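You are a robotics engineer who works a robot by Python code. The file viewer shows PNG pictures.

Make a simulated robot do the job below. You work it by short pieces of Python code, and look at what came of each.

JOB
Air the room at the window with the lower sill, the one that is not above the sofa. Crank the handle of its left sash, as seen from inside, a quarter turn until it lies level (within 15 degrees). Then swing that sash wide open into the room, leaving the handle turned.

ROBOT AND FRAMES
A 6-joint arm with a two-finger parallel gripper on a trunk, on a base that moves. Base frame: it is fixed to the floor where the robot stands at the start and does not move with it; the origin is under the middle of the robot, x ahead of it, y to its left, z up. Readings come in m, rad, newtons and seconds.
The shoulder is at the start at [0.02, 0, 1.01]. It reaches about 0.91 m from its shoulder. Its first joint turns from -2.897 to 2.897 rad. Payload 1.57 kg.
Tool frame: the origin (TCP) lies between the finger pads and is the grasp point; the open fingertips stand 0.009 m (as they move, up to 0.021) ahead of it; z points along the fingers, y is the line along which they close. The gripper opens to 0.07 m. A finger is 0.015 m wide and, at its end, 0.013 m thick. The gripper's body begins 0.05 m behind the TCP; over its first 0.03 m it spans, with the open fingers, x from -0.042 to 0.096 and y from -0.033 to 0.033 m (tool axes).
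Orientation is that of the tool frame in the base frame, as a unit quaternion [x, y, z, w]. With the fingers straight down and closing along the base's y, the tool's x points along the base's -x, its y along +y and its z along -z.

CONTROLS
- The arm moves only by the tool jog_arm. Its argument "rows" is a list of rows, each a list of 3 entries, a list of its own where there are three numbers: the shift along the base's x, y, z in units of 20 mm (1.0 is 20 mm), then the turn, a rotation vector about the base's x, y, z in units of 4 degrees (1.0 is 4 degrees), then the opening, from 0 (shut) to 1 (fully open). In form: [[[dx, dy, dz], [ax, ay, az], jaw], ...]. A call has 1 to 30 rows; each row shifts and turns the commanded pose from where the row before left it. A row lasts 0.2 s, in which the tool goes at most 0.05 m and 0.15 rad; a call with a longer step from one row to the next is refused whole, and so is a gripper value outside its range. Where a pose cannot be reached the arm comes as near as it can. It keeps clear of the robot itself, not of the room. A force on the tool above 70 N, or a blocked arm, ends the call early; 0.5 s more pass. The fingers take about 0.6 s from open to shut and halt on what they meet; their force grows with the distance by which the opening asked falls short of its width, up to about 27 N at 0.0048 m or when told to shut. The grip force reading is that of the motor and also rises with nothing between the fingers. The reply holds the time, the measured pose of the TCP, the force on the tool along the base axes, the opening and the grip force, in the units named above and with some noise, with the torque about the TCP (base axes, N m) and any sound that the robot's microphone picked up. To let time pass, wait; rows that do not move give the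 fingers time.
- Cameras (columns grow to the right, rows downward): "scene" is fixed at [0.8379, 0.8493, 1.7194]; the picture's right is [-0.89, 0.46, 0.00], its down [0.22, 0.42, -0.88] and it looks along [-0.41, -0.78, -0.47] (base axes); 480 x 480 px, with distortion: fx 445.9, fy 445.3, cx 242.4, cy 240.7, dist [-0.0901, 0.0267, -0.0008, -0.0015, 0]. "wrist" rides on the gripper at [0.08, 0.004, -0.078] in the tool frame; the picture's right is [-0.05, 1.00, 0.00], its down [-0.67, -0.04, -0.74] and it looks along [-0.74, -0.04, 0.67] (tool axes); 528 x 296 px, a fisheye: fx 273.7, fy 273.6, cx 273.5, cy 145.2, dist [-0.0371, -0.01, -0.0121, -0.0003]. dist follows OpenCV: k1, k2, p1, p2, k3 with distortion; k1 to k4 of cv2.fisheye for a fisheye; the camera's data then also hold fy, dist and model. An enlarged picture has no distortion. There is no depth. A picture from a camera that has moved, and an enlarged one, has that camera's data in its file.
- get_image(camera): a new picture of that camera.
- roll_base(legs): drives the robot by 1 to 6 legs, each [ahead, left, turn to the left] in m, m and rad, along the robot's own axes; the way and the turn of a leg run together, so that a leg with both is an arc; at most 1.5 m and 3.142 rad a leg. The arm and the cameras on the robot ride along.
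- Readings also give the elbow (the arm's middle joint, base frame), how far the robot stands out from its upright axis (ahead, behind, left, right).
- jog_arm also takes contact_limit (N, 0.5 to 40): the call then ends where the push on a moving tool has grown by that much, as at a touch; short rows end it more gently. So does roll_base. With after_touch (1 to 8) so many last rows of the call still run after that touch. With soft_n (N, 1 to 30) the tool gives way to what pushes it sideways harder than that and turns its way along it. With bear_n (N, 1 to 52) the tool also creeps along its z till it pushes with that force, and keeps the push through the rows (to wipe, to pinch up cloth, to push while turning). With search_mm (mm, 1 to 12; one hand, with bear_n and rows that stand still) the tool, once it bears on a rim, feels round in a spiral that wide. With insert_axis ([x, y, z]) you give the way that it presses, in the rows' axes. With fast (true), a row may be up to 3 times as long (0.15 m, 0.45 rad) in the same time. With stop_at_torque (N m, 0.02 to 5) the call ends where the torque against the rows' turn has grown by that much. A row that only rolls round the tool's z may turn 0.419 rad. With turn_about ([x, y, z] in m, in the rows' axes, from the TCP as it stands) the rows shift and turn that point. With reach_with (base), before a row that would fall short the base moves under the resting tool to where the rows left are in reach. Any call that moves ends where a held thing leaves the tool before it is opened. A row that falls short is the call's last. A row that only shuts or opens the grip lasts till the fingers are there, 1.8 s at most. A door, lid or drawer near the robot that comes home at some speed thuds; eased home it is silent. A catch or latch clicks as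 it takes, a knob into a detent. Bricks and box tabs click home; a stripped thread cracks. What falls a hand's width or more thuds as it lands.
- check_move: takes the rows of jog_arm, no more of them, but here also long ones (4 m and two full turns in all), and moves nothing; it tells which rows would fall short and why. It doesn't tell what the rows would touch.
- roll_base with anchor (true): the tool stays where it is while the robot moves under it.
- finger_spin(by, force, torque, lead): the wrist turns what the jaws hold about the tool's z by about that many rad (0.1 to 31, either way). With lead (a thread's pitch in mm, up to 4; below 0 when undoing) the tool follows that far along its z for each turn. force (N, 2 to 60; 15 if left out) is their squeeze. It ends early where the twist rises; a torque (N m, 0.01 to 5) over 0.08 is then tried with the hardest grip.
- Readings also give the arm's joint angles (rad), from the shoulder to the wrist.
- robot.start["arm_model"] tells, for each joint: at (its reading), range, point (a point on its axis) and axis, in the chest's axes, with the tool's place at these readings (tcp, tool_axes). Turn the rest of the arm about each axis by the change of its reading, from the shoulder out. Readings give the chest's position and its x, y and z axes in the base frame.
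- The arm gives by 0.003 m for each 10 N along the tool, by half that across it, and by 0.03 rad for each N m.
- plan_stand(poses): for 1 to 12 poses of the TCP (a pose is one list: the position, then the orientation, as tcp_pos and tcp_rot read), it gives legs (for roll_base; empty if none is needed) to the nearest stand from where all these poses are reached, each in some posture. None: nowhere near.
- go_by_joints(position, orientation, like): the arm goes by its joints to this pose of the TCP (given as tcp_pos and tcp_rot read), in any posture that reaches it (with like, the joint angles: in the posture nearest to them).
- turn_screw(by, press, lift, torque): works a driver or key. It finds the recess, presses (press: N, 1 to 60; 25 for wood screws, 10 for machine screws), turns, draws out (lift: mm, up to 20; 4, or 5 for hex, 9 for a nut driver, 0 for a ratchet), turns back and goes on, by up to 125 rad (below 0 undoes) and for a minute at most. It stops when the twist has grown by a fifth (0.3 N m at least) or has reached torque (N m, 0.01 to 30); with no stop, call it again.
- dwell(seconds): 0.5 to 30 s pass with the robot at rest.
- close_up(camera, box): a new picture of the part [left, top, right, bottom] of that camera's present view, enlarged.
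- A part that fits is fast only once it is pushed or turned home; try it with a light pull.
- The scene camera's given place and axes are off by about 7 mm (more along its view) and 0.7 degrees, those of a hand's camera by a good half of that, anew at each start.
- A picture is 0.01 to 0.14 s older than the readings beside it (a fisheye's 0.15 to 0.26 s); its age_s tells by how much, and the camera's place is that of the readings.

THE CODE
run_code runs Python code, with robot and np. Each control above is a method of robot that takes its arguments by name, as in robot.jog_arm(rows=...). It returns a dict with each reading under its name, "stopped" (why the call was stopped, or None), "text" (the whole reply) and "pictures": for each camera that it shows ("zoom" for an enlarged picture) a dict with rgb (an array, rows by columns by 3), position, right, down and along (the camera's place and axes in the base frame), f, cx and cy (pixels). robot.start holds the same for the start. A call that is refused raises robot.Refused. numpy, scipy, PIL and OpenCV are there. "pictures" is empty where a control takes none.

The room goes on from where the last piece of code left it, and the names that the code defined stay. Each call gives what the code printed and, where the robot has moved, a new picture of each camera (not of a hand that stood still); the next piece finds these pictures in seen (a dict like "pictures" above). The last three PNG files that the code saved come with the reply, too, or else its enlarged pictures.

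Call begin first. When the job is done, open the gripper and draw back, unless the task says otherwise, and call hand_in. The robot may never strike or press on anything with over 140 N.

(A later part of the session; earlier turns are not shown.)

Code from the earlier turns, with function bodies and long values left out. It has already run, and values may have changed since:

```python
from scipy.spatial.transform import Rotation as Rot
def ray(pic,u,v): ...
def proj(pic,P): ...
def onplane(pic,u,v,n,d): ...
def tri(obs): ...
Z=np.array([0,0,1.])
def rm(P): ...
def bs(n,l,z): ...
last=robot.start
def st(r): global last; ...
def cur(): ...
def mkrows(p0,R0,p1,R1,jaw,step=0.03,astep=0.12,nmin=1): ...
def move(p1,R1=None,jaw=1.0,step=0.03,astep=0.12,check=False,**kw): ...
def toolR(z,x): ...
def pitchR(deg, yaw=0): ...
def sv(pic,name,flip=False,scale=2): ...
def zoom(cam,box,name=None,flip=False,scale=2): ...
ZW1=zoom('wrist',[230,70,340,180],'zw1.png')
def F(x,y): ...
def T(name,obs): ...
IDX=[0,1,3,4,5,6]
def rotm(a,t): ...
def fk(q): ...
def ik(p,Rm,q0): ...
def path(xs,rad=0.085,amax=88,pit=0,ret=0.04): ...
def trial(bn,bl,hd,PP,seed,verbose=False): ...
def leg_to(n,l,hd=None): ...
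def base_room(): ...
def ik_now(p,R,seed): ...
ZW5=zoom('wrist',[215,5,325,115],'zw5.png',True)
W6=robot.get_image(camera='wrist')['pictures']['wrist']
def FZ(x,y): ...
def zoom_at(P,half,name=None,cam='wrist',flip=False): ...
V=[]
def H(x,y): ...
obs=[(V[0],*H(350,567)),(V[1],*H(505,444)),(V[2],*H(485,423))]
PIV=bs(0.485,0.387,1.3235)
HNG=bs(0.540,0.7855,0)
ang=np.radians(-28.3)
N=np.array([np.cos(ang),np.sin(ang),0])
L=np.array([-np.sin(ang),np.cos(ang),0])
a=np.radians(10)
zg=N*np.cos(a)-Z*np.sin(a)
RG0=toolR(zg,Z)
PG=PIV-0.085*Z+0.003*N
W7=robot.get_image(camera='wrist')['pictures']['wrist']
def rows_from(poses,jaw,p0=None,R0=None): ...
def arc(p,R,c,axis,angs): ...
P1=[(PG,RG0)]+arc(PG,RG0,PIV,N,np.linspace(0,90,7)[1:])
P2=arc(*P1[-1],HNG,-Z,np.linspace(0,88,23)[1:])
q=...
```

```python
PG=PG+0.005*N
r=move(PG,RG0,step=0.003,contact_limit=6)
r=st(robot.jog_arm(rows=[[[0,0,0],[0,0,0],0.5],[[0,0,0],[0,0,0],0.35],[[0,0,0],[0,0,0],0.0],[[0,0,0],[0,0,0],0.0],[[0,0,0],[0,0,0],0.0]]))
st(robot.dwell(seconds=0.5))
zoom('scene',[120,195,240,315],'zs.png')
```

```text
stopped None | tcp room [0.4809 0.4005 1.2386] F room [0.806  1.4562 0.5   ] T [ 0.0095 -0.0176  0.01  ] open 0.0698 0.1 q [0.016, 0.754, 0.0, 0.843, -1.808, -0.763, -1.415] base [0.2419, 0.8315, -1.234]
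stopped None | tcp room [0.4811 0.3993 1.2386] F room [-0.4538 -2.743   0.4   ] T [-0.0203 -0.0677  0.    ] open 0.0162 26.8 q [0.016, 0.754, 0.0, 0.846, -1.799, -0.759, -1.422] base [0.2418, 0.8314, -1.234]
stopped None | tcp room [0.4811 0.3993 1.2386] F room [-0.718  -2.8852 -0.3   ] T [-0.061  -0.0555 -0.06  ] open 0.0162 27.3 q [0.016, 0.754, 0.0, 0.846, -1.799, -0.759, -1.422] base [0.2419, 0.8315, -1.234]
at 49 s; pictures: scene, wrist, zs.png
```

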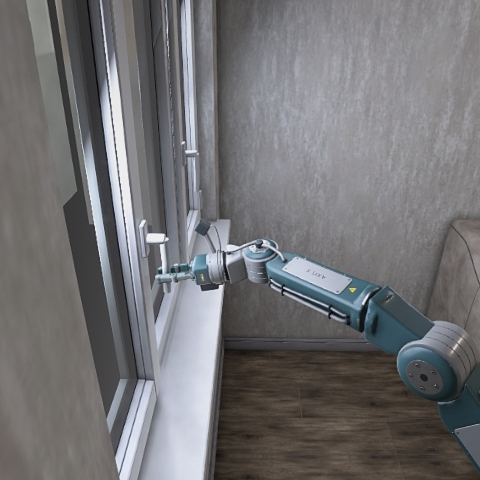

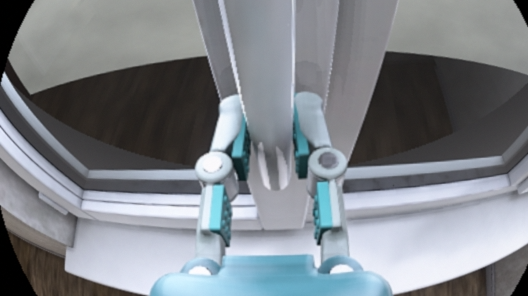

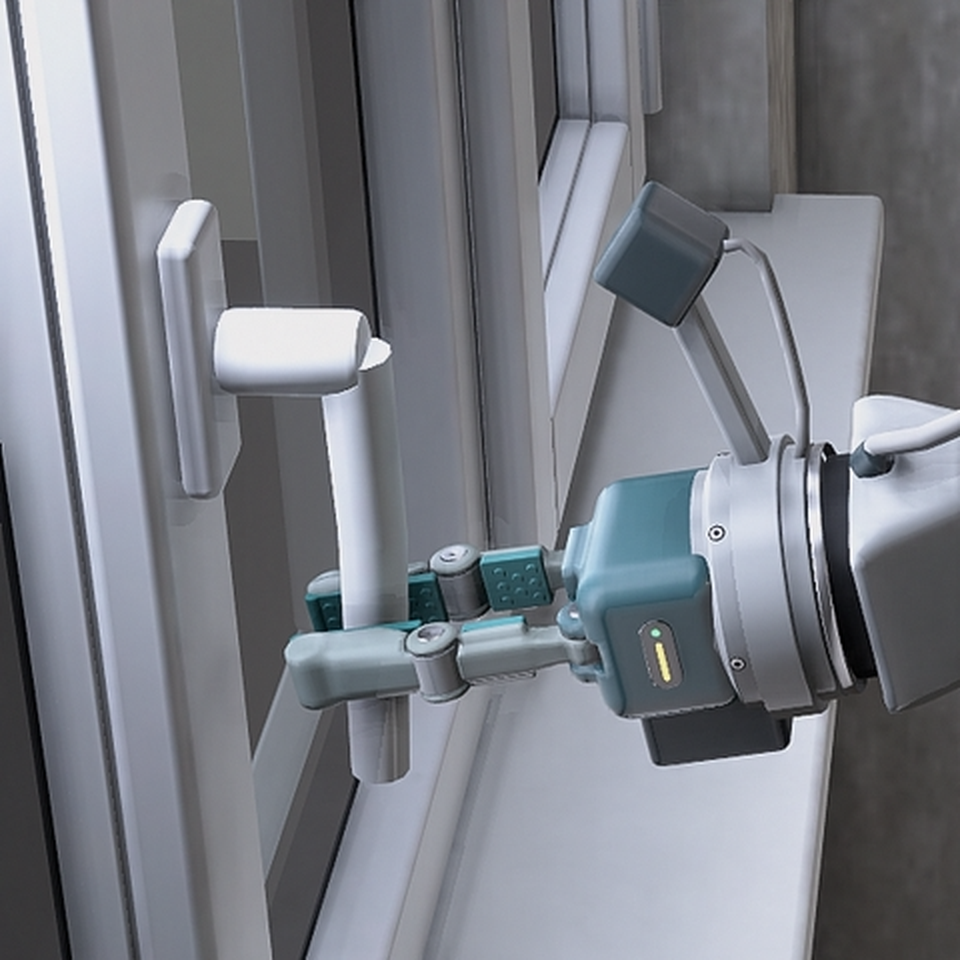

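```python
PIV=PIV-0.0012*L
def crank(deg,n,**kw):
    p,R=cur()
    rows=[[[0,0,0],(N*deg/n/4).tolist(),0.0] for i in range(n)]
    r=robot.jog_arm(rows=rows,turn_about=(PIV-p).tolist(),**kw); st(r)
    extra=[l for l in r['text'].split('\n') if any(w in l for w in ['sound','click','heard','short','thud'])]
    if extra: print(extra)
    p,R=cur(); d=p-PIV; x=R.apply([1,0,0])
    rad=d-N*(d@N); rad/=np.linalg.norm(rad); tan=np.cross(N,rad); f=np.array(r['ft_force'])
    print('  angle by place',round(np.degrees(np.arctan2(d@L,-d@Z)),1),'by roll',round(np.degrees(np.arctan2(-x@L,x@Z)),1),'F rad/tan/n',round(f@rad,1),round(f@tan,1),round(f@N,1))
    return r
for i in range(3):
    r=crank(5,3,contact_limit=35)
    if r['stopped']: break
print(r['text'])
```

```text
stopped None | tcp room [0.4798 0.3981 1.2409] F room [  5.3977 -18.6728   2.5   ] T [-0.6116 -0.0454 -0.02  ] open 0.0171 27.0 q [0.016, 0.749, 0.0, 0.85, -1.801, -0.77, -1.356] base [0.2418, 0.8312, -1.234]
  angle by place -0.8 by roll 4.1 F rad/tan/n -2.2 -18.7 5.4
stopped None | tcp room [0.4794 0.401  1.2402] F room [  9.1294 -28.1346   3.4   ] T [-0.4829 -0.0102 -0.07  ] open 0.0185 26.9 q [0.012, 0.742, 0.0, 0.864, -1.787, -0.773, -1.279] base [0.2418, 0.8312, -1.234]
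  angle by place 1.2 by roll 9.4 F rad/tan/n -4.0 -28.1 9.1
stopped None | tcp room [0.4797 0.4076 1.2409] F room [  9.5629 -29.1505   3.4   ] T [-0.5953  0.0088 -0.09  ] open 0.0185 26.6 q [0.009, 0.73, 0.0, 0.885, -1.768, -0.78, -1.222] base [0.2419, 0.8314, -1.234]
  angle by place 5.8 by roll 13.9 F rad/tan/n -6.3 -28.7 9.6
clock: 52.1
tcp_pos: [0.6156, 0.1315, 1.2409]
tcp_rot: [0.717, -0.265, 0.64, 0.071]
ft_force: [-5.4, -30.2, 3.4]
torque: [-0.52, 0.29, -0.09]
opening: 0.0185
grasp_force: 26.6
joint angles: [0.009, 0.73, 0.0, 0.885, -1.768, -0.78, -1.222]
elbow: [0.3334, 0.5636, 1.2542]
joints allow a turn about the tool's z of: [4.189, -1.745]
robot x, y, heading: [0.2419, 0.8314, -1.234]
stands out: [0.82, 0.37, 0.33, 0.323]
chest position: [0.2379, 0.8318, 1.0091]
chest axes: [[0.3309, -0.9437, -0.0035], [0.9437, 0.3309, 0.002], [-0.0007, -0.004, 1.0]]
at 52 s; pictures: scene, wrist
```

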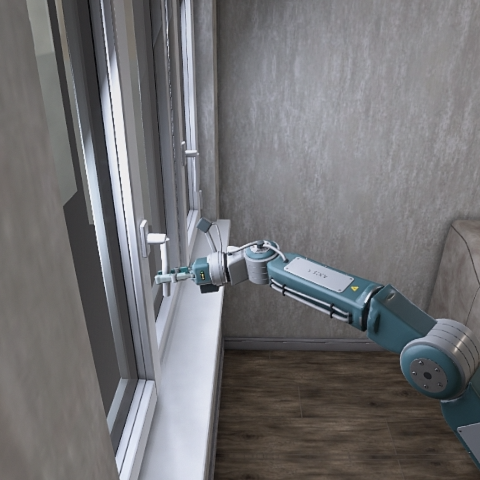

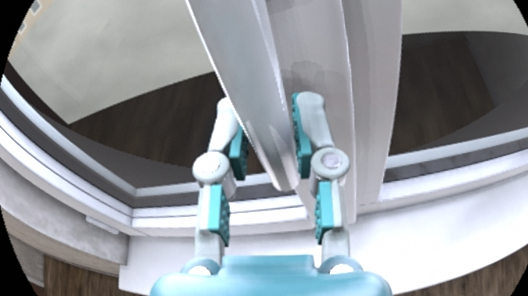

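```python
zoom('scene',[120,195,240,315],'zs.png')
W8=robot.get_image(camera='wrist')['pictures']['wrist']; sv(W8,'w8.png')
for a in [0,5,10]:
    Q=Rot.from_rotvec(N*np.radians(a))
    print(a,[2*proj(W8,PIV+Q.apply(-d*Z)-0.008*N) for d in (0.04,0.118)])
```

```text
0 [array([527.9914, 170.1166]), array([628.4825, 386.9134])]
5 [array([502.0676, 175.4347]), array([587.6406, 392.1682])]
10 [array([476.103 , 179.2882]), array([546.8876, 395.6631])]
at 52 s; pictures: zs.png, w8.png
```

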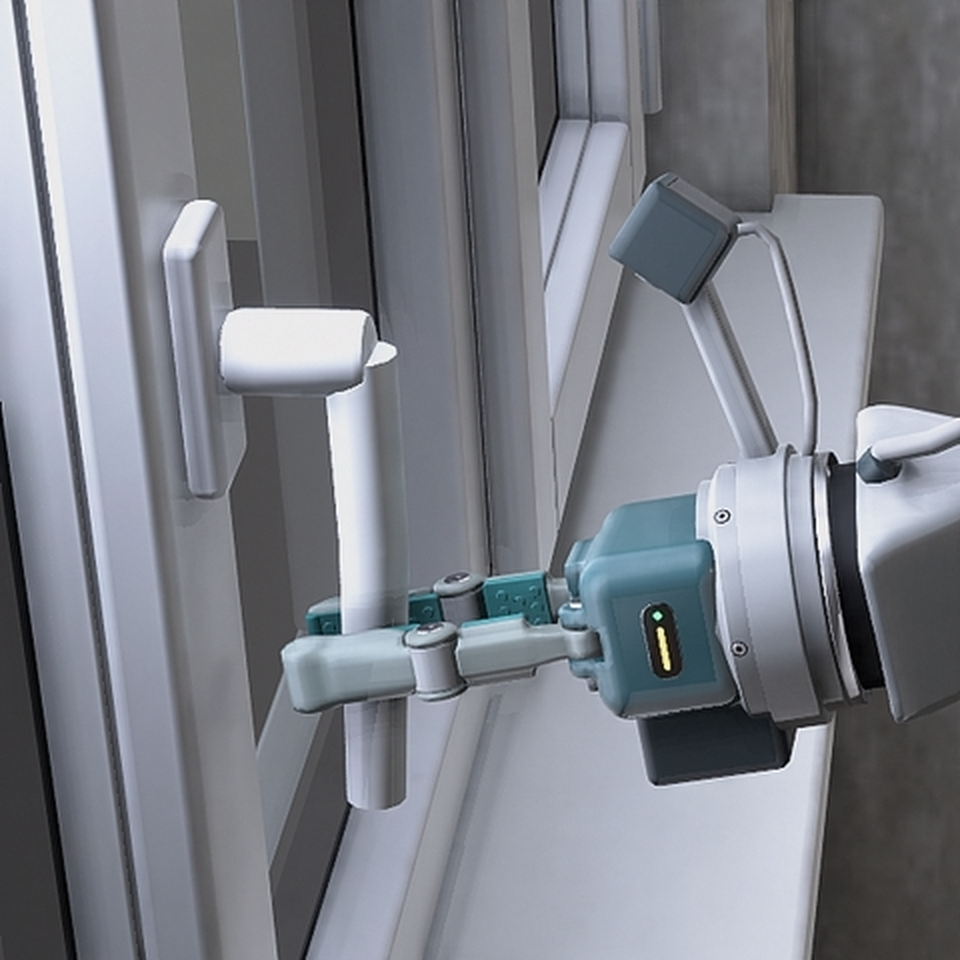

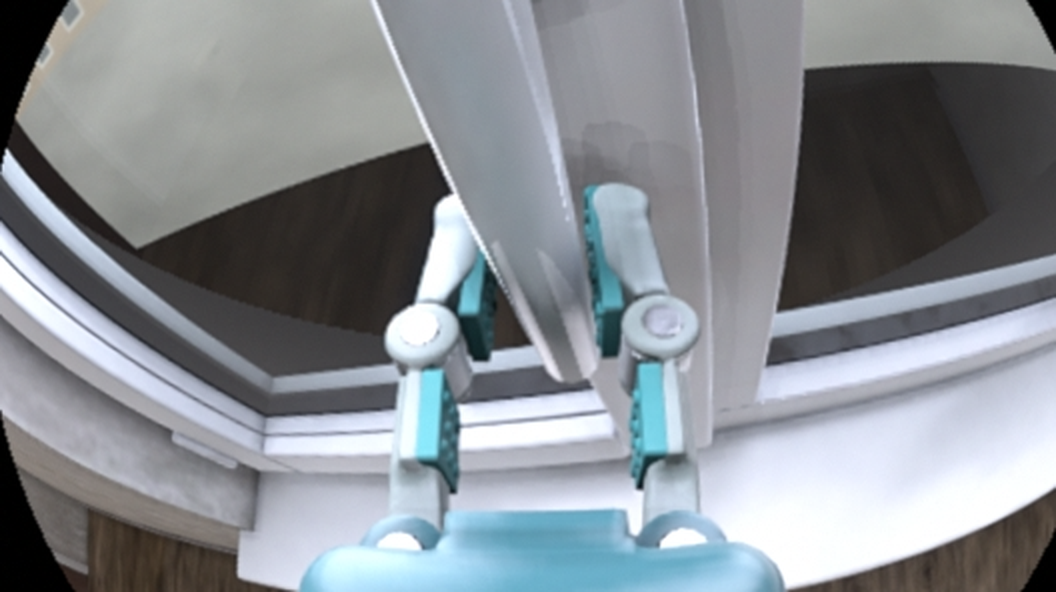

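```python
r=st(robot.jog_arm(rows=[[[0,0,0],(-N*2/4).tolist(),0.0]]*3))
for i in range(6):
    r=crank(7,4,contact_limit=20)
    if r['stopped'] or np.linalg.norm(r['ft_force'])>48: break
zoom('scene',[120,195,240,315],'zs.png')
```

```text
stopped None | tcp room [0.4801 0.4086 1.2397] F room [  9.4342 -27.8569   3.8   ] T [-0.3461 -0.0955 -0.03  ] open 0.0164 27.4 q [0.005, 0.721, 0.0, 0.904, -1.763, -0.761, -1.321] base [0.2418, 0.8314, -1.234]
stopped None | tcp room [0.4797 0.4174 1.2416] F room [  9.0481 -29.882    0.6   ] T [-0.4782 -0.1666 -0.07  ] open 0.0164 27.5 q [-0.003, 0.702, 0.0, 0.932, -1.751, -0.766, -1.216] base [0.2418, 0.8314, -1.234]
  angle by place 12.5 by roll 15.5 F rad/tan/n -7.1 -29.0 9.0
stopped None | tcp room [0.481  0.4276 1.2448] F room [ 11.1409 -33.9796   2.6   ] T [-0.4463 -0.0359 -0.11  ] open 0.0164 27.0 q [-0.01, 0.684, 0.0, 0.956, -1.73, -0.773, -1.117] base [0.2418, 0.8314, -1.234]
  angle by place 19.9 by roll 22.4 F rad/tan/n -14.0 -31.1 11.1
stopped None | tcp room [0.4798 0.436  1.2496] F room [  7.409  -34.8532   2.4   ] T [-0.4409 -0.067  -0.11  ] open 0.0164 27.0 q [-0.019, 0.67, 0.0, 0.974, -1.712, -0.787, -1.007] base [0.2418, 0.8314, -1.234]
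  angle by place 26.4 by roll 29.7 F rad/tan/n -17.7 -30.1 7.4
stopped None | tcp room [0.4792 0.4453 1.2512] F room [  9.0074 -34.4469   0.1   ] T [-0.554  -0.0257 -0.14  ] open 0.0164 26.8 q [-0.023, 0.656, 0.0, 0.995, -1.693, -0.799, -0.909] base [0.2419, 0.8314, -1.234]
  angle by place 32.5 by roll 36.4 F rad/tan/n -18.6 -29.0 9.0
stopped None | tcp room [0.479  0.4552 1.2568] F room [  4.9235 -31.0807  -3.6   ] T [-0.5439  0.082  -0.16  ] open 0.0171 26.9 q [-0.03, 0.642, 0.0, 1.009, -1.679, -0.81, -0.794] base [0.2418, 0.8315, -1.234]
  angle by place 40.0 by roll 43.5 F rad/tan/n -17.2 -26.1 4.9
stopped None | tcp room [0.4802 0.4612 1.2635] F room [  1.0494 -31.6902  -7.3   ] T [-0.5445  0.1043 -0.17  ] open 0.0171 26.9 q [-0.037, 0.632, 0.0, 1.018, -1.665, -0.817, -0.679] base [0.2418, 0.8314, -1.234]
  angle by place 45.9 by roll 50.6 F rad/tan/n -17.7 -27.3 1.0
at 60 s; pictures: scene, wrist, zs.png
```

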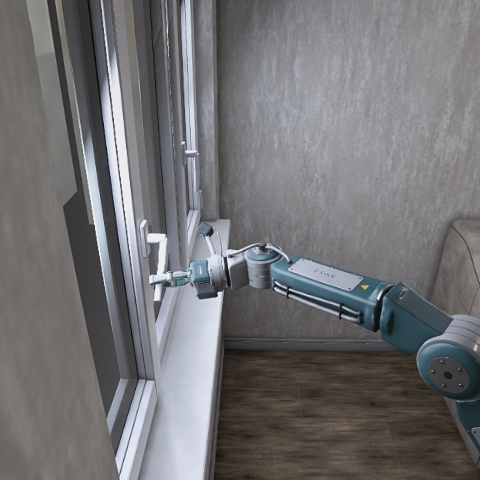

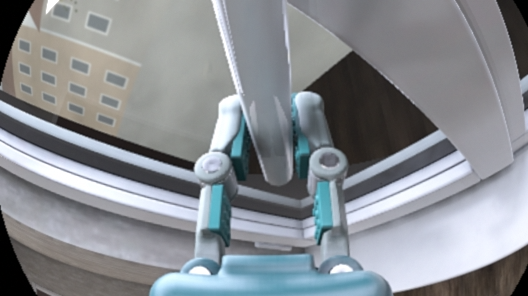

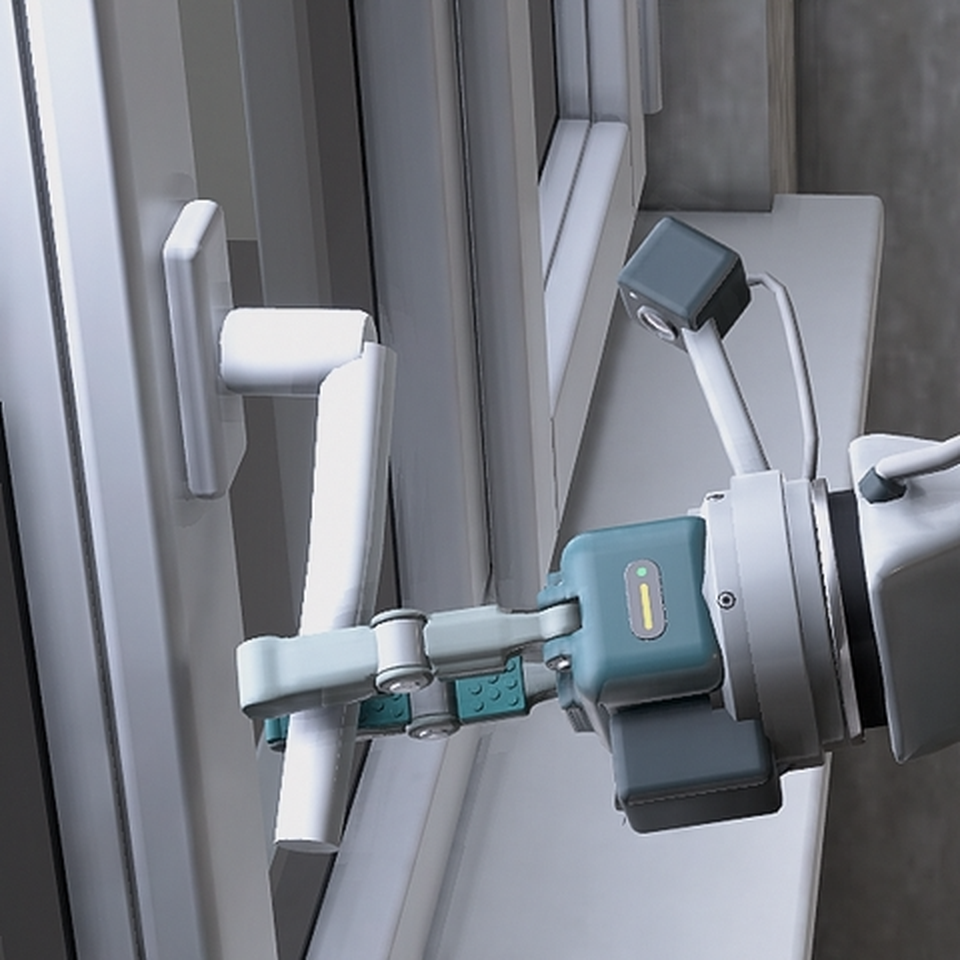

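```python
def hstate():
    p,R=cur(); d=p-PIV; x=R.apply([1,0,0])
    rad=d-N*(d@N); rad/=np.linalg.norm(rad); tan=np.cross(N,rad); f=np.array(last['ft_force'])
    return np.degrees(np.arctan2(d@L,-d@Z)),np.degrees(np.arctan2(-x@L,x@Z)),rad,tan,f
def crank2(deg,n=4):
    a,ro,rad,tan,f=hstate(); p,R=cur()
    corr=rad*np.clip((f@rad)*0.00015,-0.003,0.003)+N*np.clip((f@N)*0.0001,-0.002,0.002)
    droll=np.clip((a+2-ro)*0.5,-1.5,1.5)
    poses=[]
    for i in range(1,n+1):
        s=i/n; Q=Rot.from_rotvec(N*np.radians(deg*s))
        poses.append((PIV+Q.apply(p-PIV+corr*s),Rot.from_rotvec(N*np.radians(droll*s))*Q*R))
    r=robot.jog_arm(rows=rows_from(poses,0.0),contact_limit=20); st(r)
    known=('clock','tcp_','ft_force','torque','opening','grasp_force','joint','elbow','robot x','stands','chest')
    extra=[l for l in r['text'].split('\n') if not l.startswith(known)]
    a,ro,rad,tan,f=hstate()
    print('  angle',round(a,1),'roll',round(ro,1),'F rad/tan/n',round(f@rad,1),round(f@tan,1),round(f@N,1),extra)
    return r
for i in range(8):
    a=hstate()[0]
    if a>82: break
    r=crank2(min(7,84-a))
    if r['stopped'] or np.linalg.norm(r['ft_force'])>48: break
zoom('scene',[110,195,230,315],'zs.png')
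```

```text
stopped None | tcp room [0.4791 0.4664 1.2707] F room [ -1.6055 -28.236  -13.6   ] T [-0.5242  0.0244 -0.12  ] open 0.0171 27.3 q [-0.038, 0.627, 0.0, 1.011, -1.662, -0.831, -0.576] base [0.2419, 0.8314, -1.234]
  angle 51.8 roll 56.3 F rad/tan/n -13.8 -28.1 -1.6 []
stopped None | tcp room [0.4801 0.4716 1.2781] F room [ -0.935  -26.7392 -15.6   ] T [-0.466   0.0217 -0.1   ] open 0.0164 26.8 q [-0.044, 0.616, 0.0, 1.012, -1.651, -0.834, -0.469] base [0.2418, 0.8314, -1.234]
  angle 57.9 roll 62.4 F rad/tan/n -14.4 -27.4 -0.9 []
stopped None | tcp room [0.4799 0.4752 1.2859] F room [ -3.9217 -18.2392 -22.5   ] T [-0.4484  0.0312 -0.15  ] open 0.0164 26.5 q [-0.044, 0.616, 0.0, 1.0, -1.641, -0.846, -0.37] base [0.2418, 0.8315, -1.234]
  angle 63.7 roll 68.1 F rad/tan/n -6.4 -28.3 -3.9 []
stopped None | tcp room [0.4788 0.4774 1.2936] F room [ -1.978  -23.3257 -22.4   ] T [-0.338   0.0792 -0.13  ] open 0.0164 26.3 q [-0.047, 0.609, 0.0, 0.995, -1.634, -0.852, -0.265] base [0.2418, 0.8314, -1.234]
  angle 69.1 roll 74.1 F rad/tan/n -13.8 -29.3 -2.0 []
stopped None | tcp room [0.4797 0.48   1.3024] F room [ -1.7612 -20.1424 -25.5   ] T [-0.2763  0.1124 -0.17  ] open 0.0164 27.3 q [-0.047, 0.611, 0.0, 0.977, -1.628, -0.86, -0.161] base [0.2419, 0.8315, -1.234]
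  angle 75.4 roll 79.5 F rad/tan/n -13.0 -29.8 -1.8 []
stopped None | tcp room [0.481  0.4811 1.3123] F room [ -3.1563 -12.4891 -28.7   ] T [-0.168   0.2276  0.    ] open 0.0164 27.6 q [-0.045, 0.616, 0.0, 0.951, -1.62, -0.867, -0.04] base [0.2419, 0.8315, -1.234]
  angle 82.2 roll 85.9 F rad/tan/n -8.5 -30.1 -3.2 []
at 68 s; pictures: scene, wrist, zs.png
```

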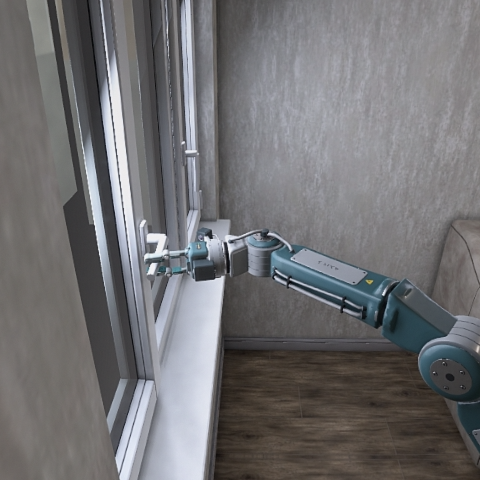

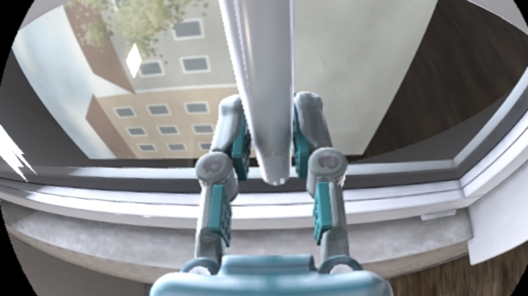

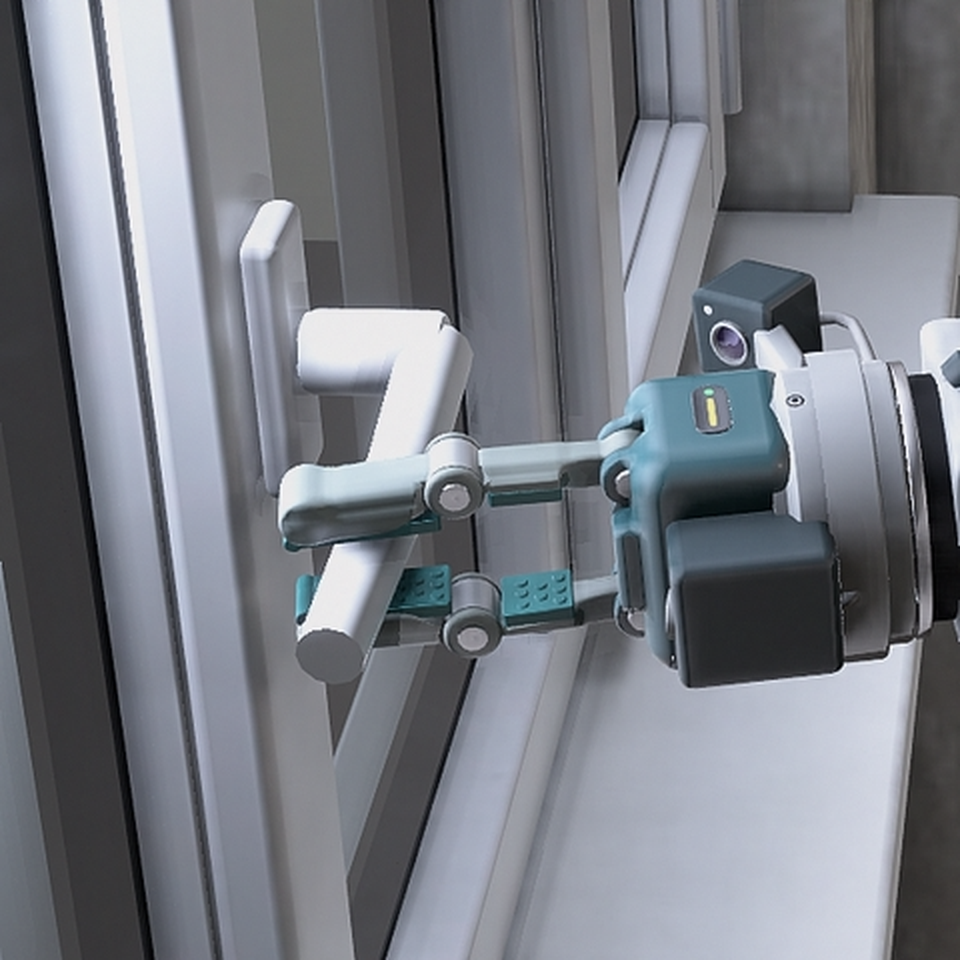

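```python
for i in range(2):
    r=crank2(2.7,3)
    if r['stopped'] or np.linalg.norm(r['ft_force'])>42: break
def relax(k=0.00025,n=4,tol=3):
    for i in range(n):
        st(robot.dwell(seconds=0.5)); f=np.array(last['ft_force'])
        if np.linalg.norm(f)<tol: break
        d=np.clip(f*k,-0.006,0.006)
        robot.jog_arm(rows=[[(d/2/0.02).tolist(),[0,0,0],0.0]]*2)
    else: st(robot.dwell(seconds=0.5))
relax()
print(hstate()[:2])
zoom('scene',[110,195,230,315],'zs.png')
W9=robot.get_image(camera='wrist')['pictures']['wrist']; sv(W9,'w9.png')
for a in [85,90,95]:
    Q=Rot.from_rotvec(N*np.radians(a))
    print(a,[2*proj(W9,PIV+Q.apply(-d*Z)-0.008*N) for d in (0.04,0.118)])
```

```text
stopped None | tcp room [0.479  0.4806 1.3152] F room [ -1.1583 -13.4576 -28.    ] T [-0.1219  0.1842  0.    ] open 0.0164 27.1 q [-0.045, 0.614, 0.0, 0.948, -1.616, -0.869, -0.005] base [0.2419, 0.8314, -1.234]
  angle 84.2 roll 88.0 F rad/tan/n -10.5 -29.2 -1.2 []
stopped None | tcp room [0.4799 0.4826 1.3166] F room [ -2.7093 -10.9991 -32.5   ] T [-0.063   0.1592 -0.06  ] open 0.0164 27.4 q [-0.045, 0.618, 0.0, 0.941, -1.611, -0.871, 0.026] base [0.2418, 0.8315, -1.234]
  angle 85.3 roll 89.6 F rad/tan/n -8.3 -33.3 -2.7 []
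stopped None | tcp room [0.4799 0.4826 1.3167] F room [ -2.6551 -11.3106 -33.    ] T [-0.0914  0.212  -0.07  ] open 0.0164 26.5 q [-0.045, 0.618, 0.0, 0.939, -1.611, -0.871, 0.028] base [0.2418, 0.8315, -1.234]
stopped None | tcp room [0.4799 0.4826 1.3167] F room [ -1.7272  -7.9716 -19.5   ] T [ 0.0298  0.1978 -0.14  ] open 0.0164 27.0 q [-0.044, 0.621, 0.0, 0.937, -1.602, -0.873, 0.017] base [0.2419, 0.8315, -1.234]
stopped None | tcp room [0.4796 0.4826 1.3166] F room [  0.4605  -3.3864 -10.5   ] T [-0.0027  0.0894 -0.15  ] open 0.0164 26.6 q [-0.042, 0.625, 0.0, 0.937, -1.592, -0.876, 0.009] base [0.2419, 0.8315, -1.234]
stopped None | tcp room [0.4796 0.4826 1.3166] F room [ 0.1557 -3.6641 -6.3   ] T [-0.0054  0.1788 -0.15  ] open 0.0164 26.8 q [-0.042, 0.627, 0.0, 0.937, -1.588, -0.876, 0.005] base [0.2418, 0.8315, -1.234]
stopped None | tcp room [0.4798 0.4825 1.3166] F room [-0.6637 -0.2438 -8.4   ] T [ 0.0704  0.1856 -0.06  ] open 0.0164 26.3 q [-0.04, 0.628, 0.0, 0.934, -1.585, -0.881, 0.002] base [0.2419, 0.8316, -1.234]
(np.float64(85.26716056164062), np.float64(89.40024035072183))
85 [array([527.4942, 152.8619]), array([577.3305, 383.7855])]
90 [array([500.    , 155.0992]), array([535.6929, 385.7394])]
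95 [array([472.5735, 155.8793]), array([494.178, 385.961])]
at 75 s; pictures: scene, wrist, zs.png, w9.png
```

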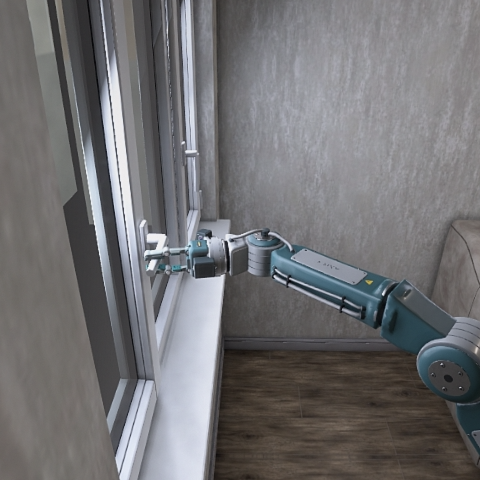

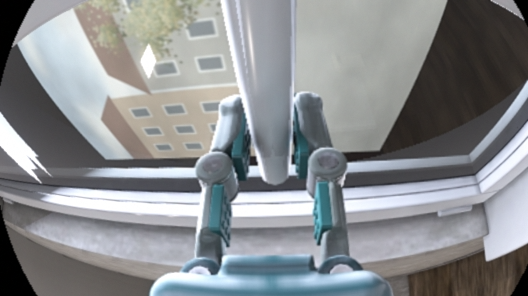

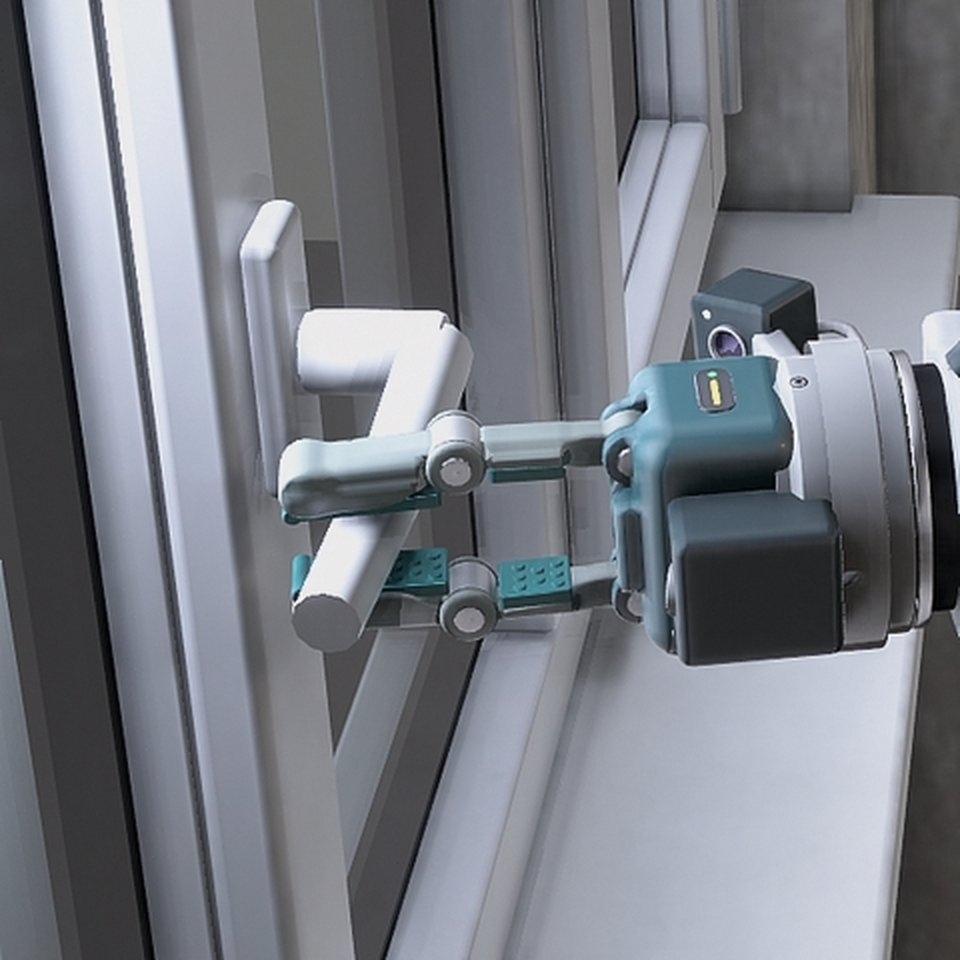

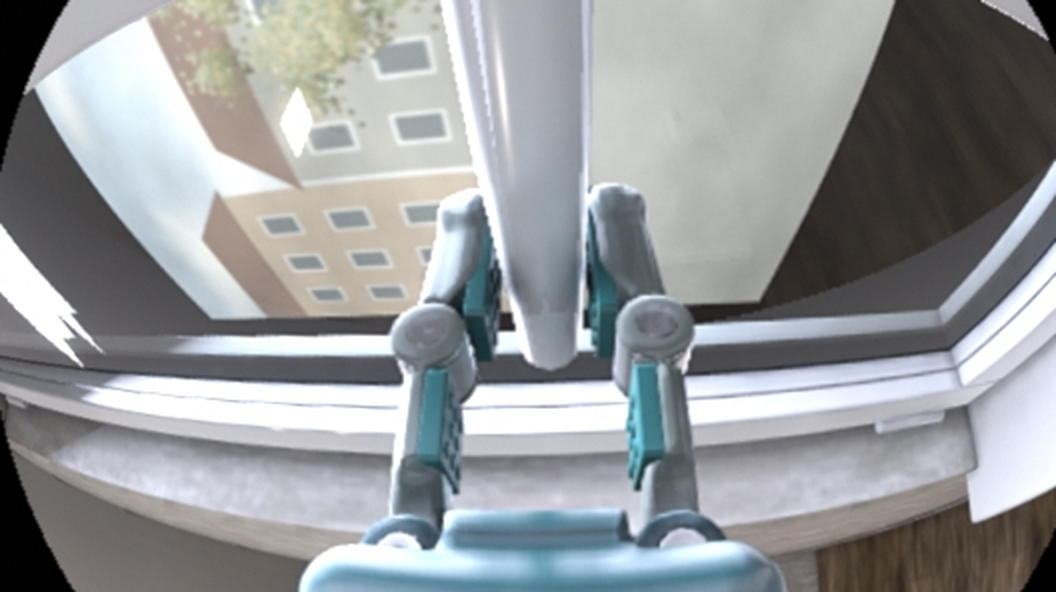

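```python
robot.jog_arm(rows=[[[0,0,-0.06],[0,0,0],0.0]]); st(robot.dwell(seconds=0.5))
pS,RS=cur(); dS=(pS-HNG)*[1,1,0]; print('radius',np.linalg.norm(dS))
known=('clock','tcp_','ft_force','torque','opening','grasp_force','joint','elbow','robot x','stands','chest')
def sstate():
    p,R=cur(); d=(p-HNG)*[1,1,0]; rad=d/np.linalg.norm(d); tan=np.cross(-Z,rad)
    a=np.degrees(np.arctan2(np.cross(dS,d)@(-Z),dS@d)); yaw=-np.degrees((R*RS.inv()).as_rotvec()[2])
    return a,yaw,np.linalg.norm(d),rad,tan,np.array(last['ft_force'])
def swing(deg,n,limit=25):
    a,yaw,rr,rad,tan,f=sstate(); p,R=cur()
    corr=rad*np.clip((f@rad)*0.00018,-0.003,0.003)+Z*np.clip(f[2]*0.00018,-0.002,0.002)
    poses=[]
    for i in range(1,n+1):
        s=i/n; Q=Rot.from_rotvec(-Z*np.radians(deg*s))
        poses.append((HNG+Q.apply(p-HNG+corr*s),Q*R))
    r=robot.jog_arm(rows=rows_from(poses,0.0),contact_limit=limit)
    global last; last=r
    extra=[l for l in r['text'].split('\n') if not l.startswith(known)]
    a,yaw,rr,rad,tan,f=sstate()
    print(r['stopped'],'sash',round(a,1),'yaw',round(yaw,1),'r',round(rr,4),'z',r['tcp_pos'][2],'F rad/tan/z',round(f@rad,1),round(f@tan,1),round(f[2],1),'T',r['torque'],'open',r['opening'],'q',r['joint angles'],extra)
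    return r
for i in range(5):
    r=swing(1.0,3)
    if r['stopped'] or np.linalg.norm(r['ft_force'])>35: break
zoom('scene',[110,195,230,315],'zs.png')
```

```text
stopped None | tcp room [0.4798 0.4825 1.3166] F room [-0.3454  1.0633 -6.7   ] T [ 0.1388 -0.0047  0.01  ] open 0.0164 26.7 q [-0.04, 0.628, 0.0, 0.935, -1.581, -0.881, -0.002] base [0.2418, 0.8314, -1.234]
radius 0.3200121325432041
None sash 0.9 yaw 0.9 r 0.3192 z 1.3186 F rad/tan/z -0.0 -1.2 -2.1 T [-0.08, -0.05, 0.06] open 0.0164 q [-0.038, 0.599, 0.0, 0.984, -1.567, -0.864, -0.024] []
None sash 2.1 yaw 2.2 r 0.3198 z 1.3172 F rad/tan/z -0.4 -0.8 -2.4 T [-0.08, -0.11, 0.05] open 0.0164 q [-0.037, 0.571, 0.0, 1.033, -1.545, -0.848, -0.052] []
None sash 3.2 yaw 3.1 r 0.3194 z 1.318 F rad/tan/z 0.1 -1.8 -1.4 T [-0.02, 0.01, -0.15] open 0.0164 q [-0.037, 0.543, 0.0, 1.077, -1.531, -0.833, -0.073] []
None sash 4.4 yaw 4.0 r 0.3199 z 1.3171 F rad/tan/z -0.4 -1.4 -1.2 T [-0.01, 0.0, -0.1] open 0.0164 q [-0.035, 0.515, 0.0, 1.122, -1.517, -0.819, -0.094] []
None sash 5.0 yaw 5.0 r 0.3201 z 1.3172 F rad/tan/z 0.5 -0.0 0.4 T [0.04, -0.08, -0.11] open 0.0164 q [-0.035, 0.492, 0.0, 1.157, -1.501, -0.801, -0.117] []
at 81 s; pictures: scene, wrist, zs.png
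```

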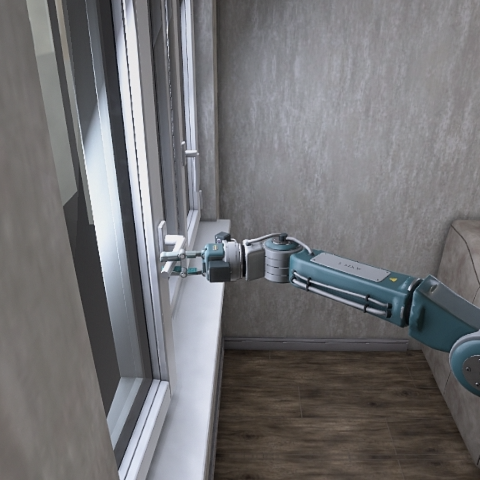

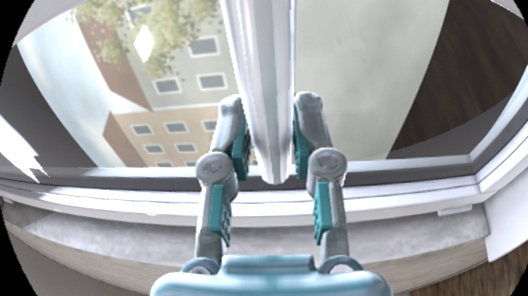

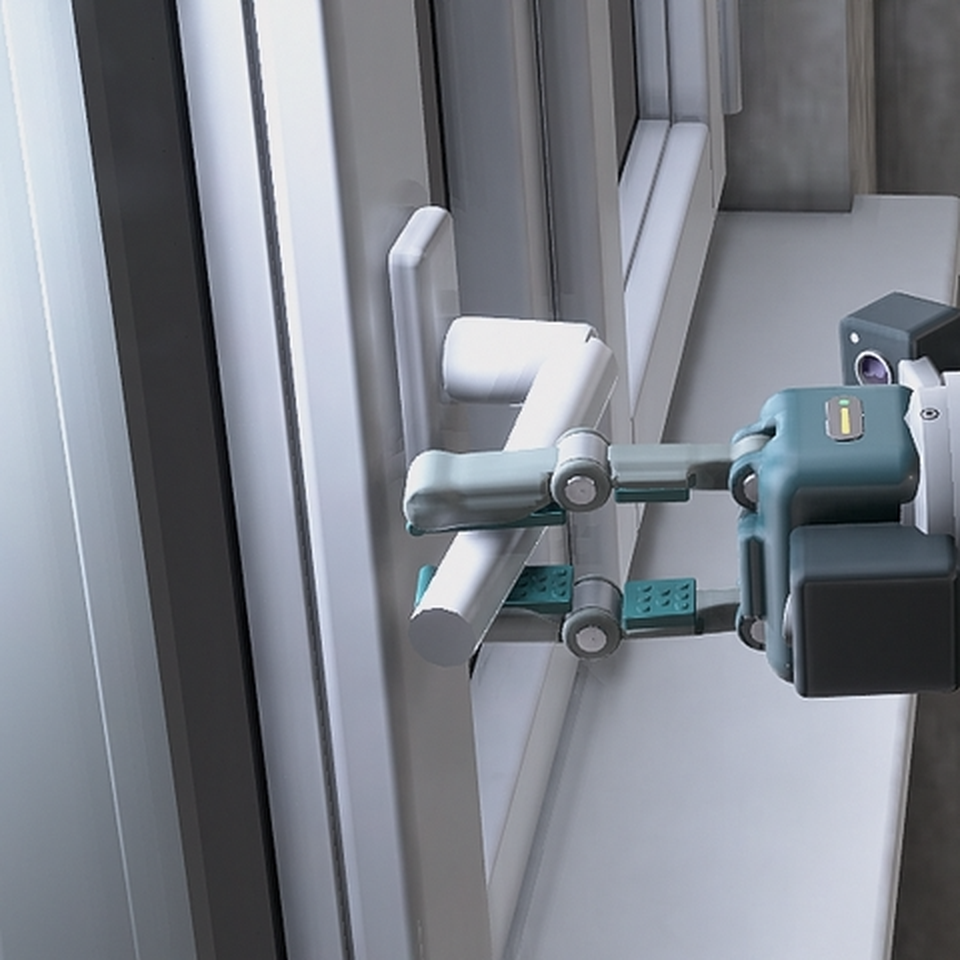

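```python
for i in range(20):
    a=sstate()[0]
    if a>47: break
    r=swing(5,5,15) if a<26 else swing(3,6,15)
    if r['stopped'] or np.linalg.norm(r['ft_force'])>20: break
```

```text
None sash 10.3 yaw 9.8 r 0.3182 z 1.3179 F rad/tan/z -3.3 0.0 3.4 T [0.01, -0.08, -0.14] open 0.0164 q [-0.033, 0.375, 0.0, 1.337, -1.415, -0.728, -0.22] []
None sash 14.9 yaw 14.6 r 0.3185 z 1.317 F rad/tan/z -5.3 1.4 -1.5 T [0.05, -0.06, 0.14] open 0.0164 q [-0.04, 0.276, 0.0, 1.478, -1.33, -0.646, -0.311] []
None sash 20.0 yaw 19.9 r 0.3169 z 1.3171 F rad/tan/z -2.5 -2.2 2.9 T [-0.02, -0.06, -0.04] open 0.0164 q [-0.059, 0.171, 0.0, 1.618, -1.21, -0.553, -0.429] []
None sash 25.1 yaw 24.9 r 0.3179 z 1.3168 F rad/tan/z 0.7 -2.4 0.4 T [-0.02, -0.08, -0.17] open 0.0164 q [-0.086, 0.073, 0.0, 1.737, -1.07, -0.461, -0.56] []
None sash 29.9 yaw 29.9 r 0.3168 z 1.3178 F rad/tan/z -3.2 -0.5 1.7 T [0.03, -0.07, -0.05] open 0.0164 q [-0.12, -0.014, 0.0, 1.838, -0.857, -0.37, -0.757] []
None sash 33.0 yaw 32.8 r 0.3155 z 1.3164 F rad/tan/z -4.8 -0.6 -0.6 T [0.01, -0.05, -0.15] open 0.0164 q [-0.148, -0.066, 0.0, 1.892, -0.689, -0.318, -0.918] []
None sash 36.1 yaw 35.9 r 0.3175 z 1.3177 F rad/tan/z -0.4 -1.9 -1.0 T [0.06, -0.01, -0.17] open 0.0164 q [-0.185, -0.117, 0.0, 1.943, -0.421, -0.267, -1.175] []
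None sash 38.9 yaw 39.0 r 0.3169 z 1.3172 F rad/tan/z -0.8 -0.9 -1.9 T [0.03, -0.03, -0.16] open 0.0164 q [-0.225, -0.159, 0.0, 1.984, -0.058, -0.253, -1.524] []
None sash 42.1 yaw 41.8 r 0.3164 z 1.3165 F rad/tan/z -4.3 -1.0 -0.3 T [0.03, -0.11, 0.12] open 0.0164 q [-0.271, -0.202, 0.0, 2.026, 0.314, -0.262, -1.885] []
None sash 45.2 yaw 44.9 r 0.3159 z 1.317 F rad/tan/z -2.6 -0.7 -0.2 T [-0.06, -0.12, 0.06] open 0.0164 q [-0.328, -0.241, 0.0, 2.059, 0.679, -0.309, -2.234] []
None sash 47.8 yaw 48.0 r 0.3156 z 1.3172 F rad/tan/z -0.3 -0.5 -1.7 T [-0.1, -0.14, 0.04] open 0.0164 q [-0.393, -0.272, 0.0, 2.086, 0.937, -0.389, -2.48] []
at 98 s; pictures: scene, wrist
```

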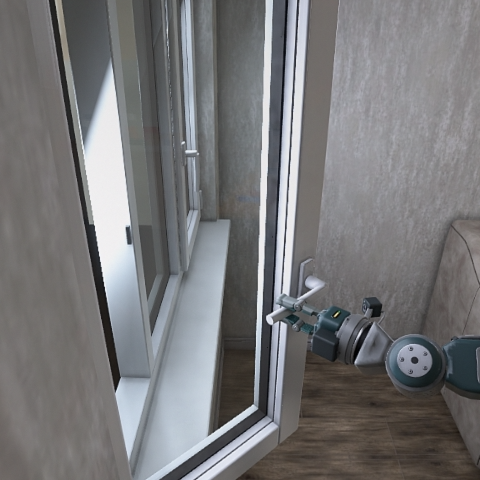

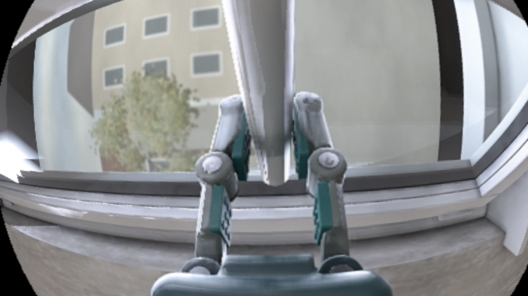

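```python
for i in range(20):
    a=sstate()[0]
    if a>74: break
    r=swing(3,6,12) if a<54 else swing(4,5,12)
    if r['stopped'] or np.linalg.norm(r['ft_force'])>15: break
```

```text
None sash 51.0 yaw 51.0 r 0.3151 z 1.3176 F rad/tan/z -4.2 -1.4 -2.4 T [0.0, -0.06, -0.18] open 0.0164 q [-0.457, -0.302, 0.0, 2.108, 1.107, -0.48, -2.634] []
None sash 54.1 yaw 53.9 r 0.316 z 1.3168 F rad/tan/z 3.0 -2.0 4.1 T [0.08, 0.04, -0.08] open 0.0164 q [-0.532, -0.316, 0.0, 2.124, 1.21, -0.597, -2.724] []
None sash 57.7 yaw 58.0 r 0.3154 z 1.3178 F rad/tan/z -0.9 0.8 -1.7 T [0.08, -0.08, -0.12] open 0.0164 q [-0.634, -0.333, 0.0, 2.136, 1.316, -0.756, -2.808] []
None sash 62.2 yaw 62.0 r 0.316 z 1.3172 F rad/tan/z -2.3 0.8 3.7 T [0.04, 0.01, -0.13] open 0.0164 q [-0.738, -0.333, 0.0, 2.138, 1.389, -0.92, -2.857] []
None sash 65.7 yaw 66.1 r 0.3159 z 1.3177 F rad/tan/z 2.8 -2.4 2.3 T [0.08, -0.01, -0.1] open 0.0164 q [-0.84, -0.316, 0.0, 2.126, 1.443, -1.087, -2.883] []
None sash 70.0 yaw 69.7 r 0.3154 z 1.3176 F rad/tan/z -0.2 0.1 -1.5 T [-0.08, -0.14, -0.07] open 0.0164 q [-0.934, -0.291, 0.0, 2.105, 1.489, -1.243, -2.896] []
None sash 74.2 yaw 74.0 r 0.3148 z 1.317 F rad/tan/z -2.1 -0.0 -2.6 T [-0.12, -0.02, 0.04] open 0.0164 q [-1.025, -0.255, 0.0, 2.072, 1.531, -1.401, -2.901] []
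at 108 s; pictures: scene, wrist
```

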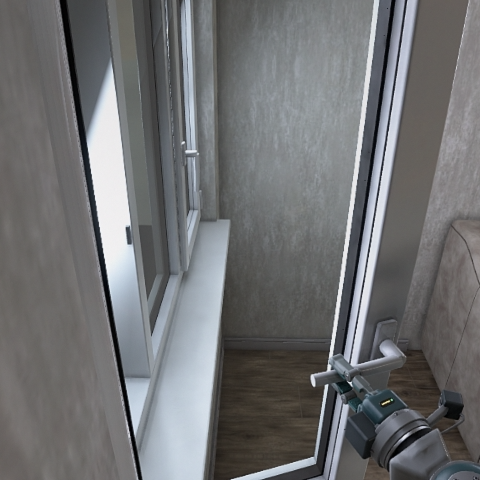

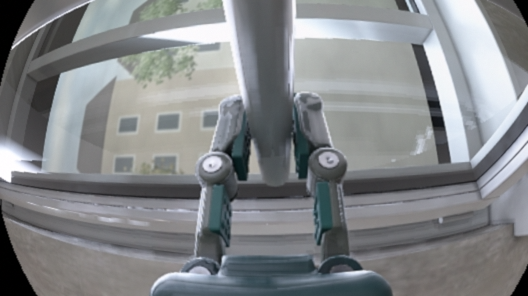

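```python
for i in range(8):
    a=sstate()[0]
    if a>85: break
    r=swing(2,3,8)
    if r['stopped'] or np.linalg.norm(r['ft_force'])>10: break
st(robot.dwell(seconds=1))
p,R=cur(); zt=R.apply([0,0,1]); print(rm(zt))
for d in [zt, -L, zt-0.3*N, zt+0.4*N]:
    d=d/np.linalg.norm(d)
    print(rm(d),robot.check_move(rows=rows_from([(p-d*0.01*i,R) for i in range(1,11)],1.0))['text'])
```

```text
None sash 76.0 yaw 76.2 r 0.316 z 1.3179 F rad/tan/z 2.5 -0.7 1.7 T [0.06, 0.02, -0.14] open 0.0164 q [-1.063, -0.227, 0.0, 2.051, 1.546, -1.471, -2.897] []
None sash 78.2 yaw 78.1 r 0.3163 z 1.3172 F rad/tan/z 0.8 -1.0 4.3 T [0.03, -0.14, -0.13] open 0.0164 q [-1.098, -0.204, 0.0, 2.03, 1.564, -1.539, -2.897] []
None sash 80.0 yaw 80.0 r 0.3159 z 1.3177 F rad/tan/z 2.3 -1.3 -1.9 T [-0.02, -0.03, -0.07] open 0.0164 q [-1.129, -0.175, 0.0, 2.004, 1.58, -1.606, -2.894] []
None sash 82.3 yaw 82.0 r 0.3165 z 1.3173 F rad/tan/z 2.7 -0.6 -1.7 T [0.01, -0.05, -0.17] open 0.0164 q [-1.161, -0.145, 0.0, 1.976, 1.597, -1.67, -2.89] []
stopped in row 3: the force on the tool changed by as much as was asked; the commanded pose now lies on the row's line, as far along as the tool got sash 82.2 yaw 83.0 r 0.3174 z 1.3166 F rad/tan/z 0.9 -3.3 1.9 T [0.09, -0.01, -0.11] open 0.0164 q [-1.164, -0.134, 0.0, 1.965, 1.602, -1.689, -2.889] ["stopped in row 3: the force on the tool changed by as much as was asked; the commanded pose now lies on the row's line, as far along as the tool got"]
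stopped None | tcp room [0.2006 0.7949 1.3166] F room [-1.4088 -2.235   1.    ] T [-0.0515 -0.2208 -0.04  ] open 0.0164 27.3 q [-1.164, -0.134, 0.0, 1.965, 1.602, -1.689, -2.89] base [0.2418, 0.8315, -1.234]
[ 0.2981 -0.9545 -0.0016]
[ 0.2981 -0.9545 -0.0016] every row is in reach
[-0. -1. -0.] every row is in reach
[-0.002  -1.     -0.0017] every row is in reach
[ 0.5903 -0.8071 -0.0014] every row is in reach
at 115 s; pictures: scene, wrist
```

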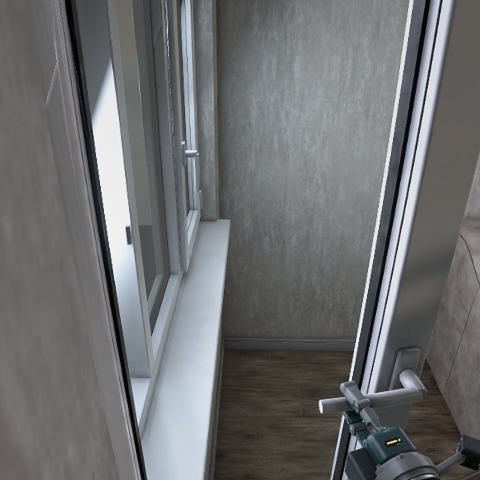

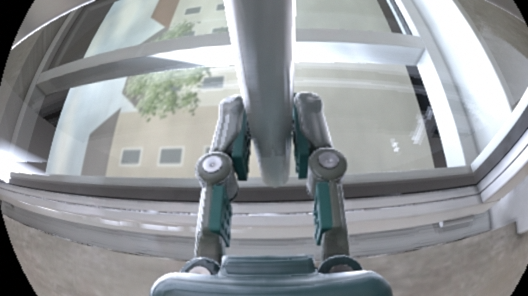

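```python
r=st(robot.jog_arm(rows=[[[0,0,0],[0,0,0],j] for j in (0.22,0.28,0.35,0.5,0.75,1.0,1.0)]))
ZA=zoom('scene',[300,320,460,480])
p,R=cur(); zt=R.apply([0,0,1])
r=move(p-0.10*zt,R,step=0.006,contact_limit=5)
st(robot.dwell(seconds=2))
ZB=zoom('scene',[300,320,460,480],'zs.png')
W10=robot.get_image(camera='wrist')['pictures']['wrist']; sv(W10,'w10.png')
```

```text
stopped None | tcp room [0.2029 0.7962 1.316 ] F room [ 0.8195 -0.4673  0.6   ] T [-0.0359  0.0034  0.03  ] open 0.07 0.1 q [-1.162, -0.129, 0.0, 1.957, 1.611, -1.691, -2.896] base [0.2418, 0.8315, -1.234]
stopped None | tcp room [0.1743 0.8927 1.3171] F room [ 0.1355 -0.0406  0.5   ] T [-0.0589  0.0251  0.02  ] open 0.07 0.2 q [-1.433, -0.054, 0.0, 1.88, 1.684, -1.953, -2.876] base [0.2419, 0.8315, -1.234]
stopped None | tcp room [0.1744 0.8925 1.3172] F room [ 0.21    0.4538 -0.5   ] T [-0.0129 -0.0183  0.02  ] open 0.07 0.1 q [-1.431, -0.054, 0.0, 1.88, 1.684, -1.951, -2.876] base [0.2419, 0.8315, -1.234]
at 124 s; pictures: scene, wrist, zs.png, w10.png
```

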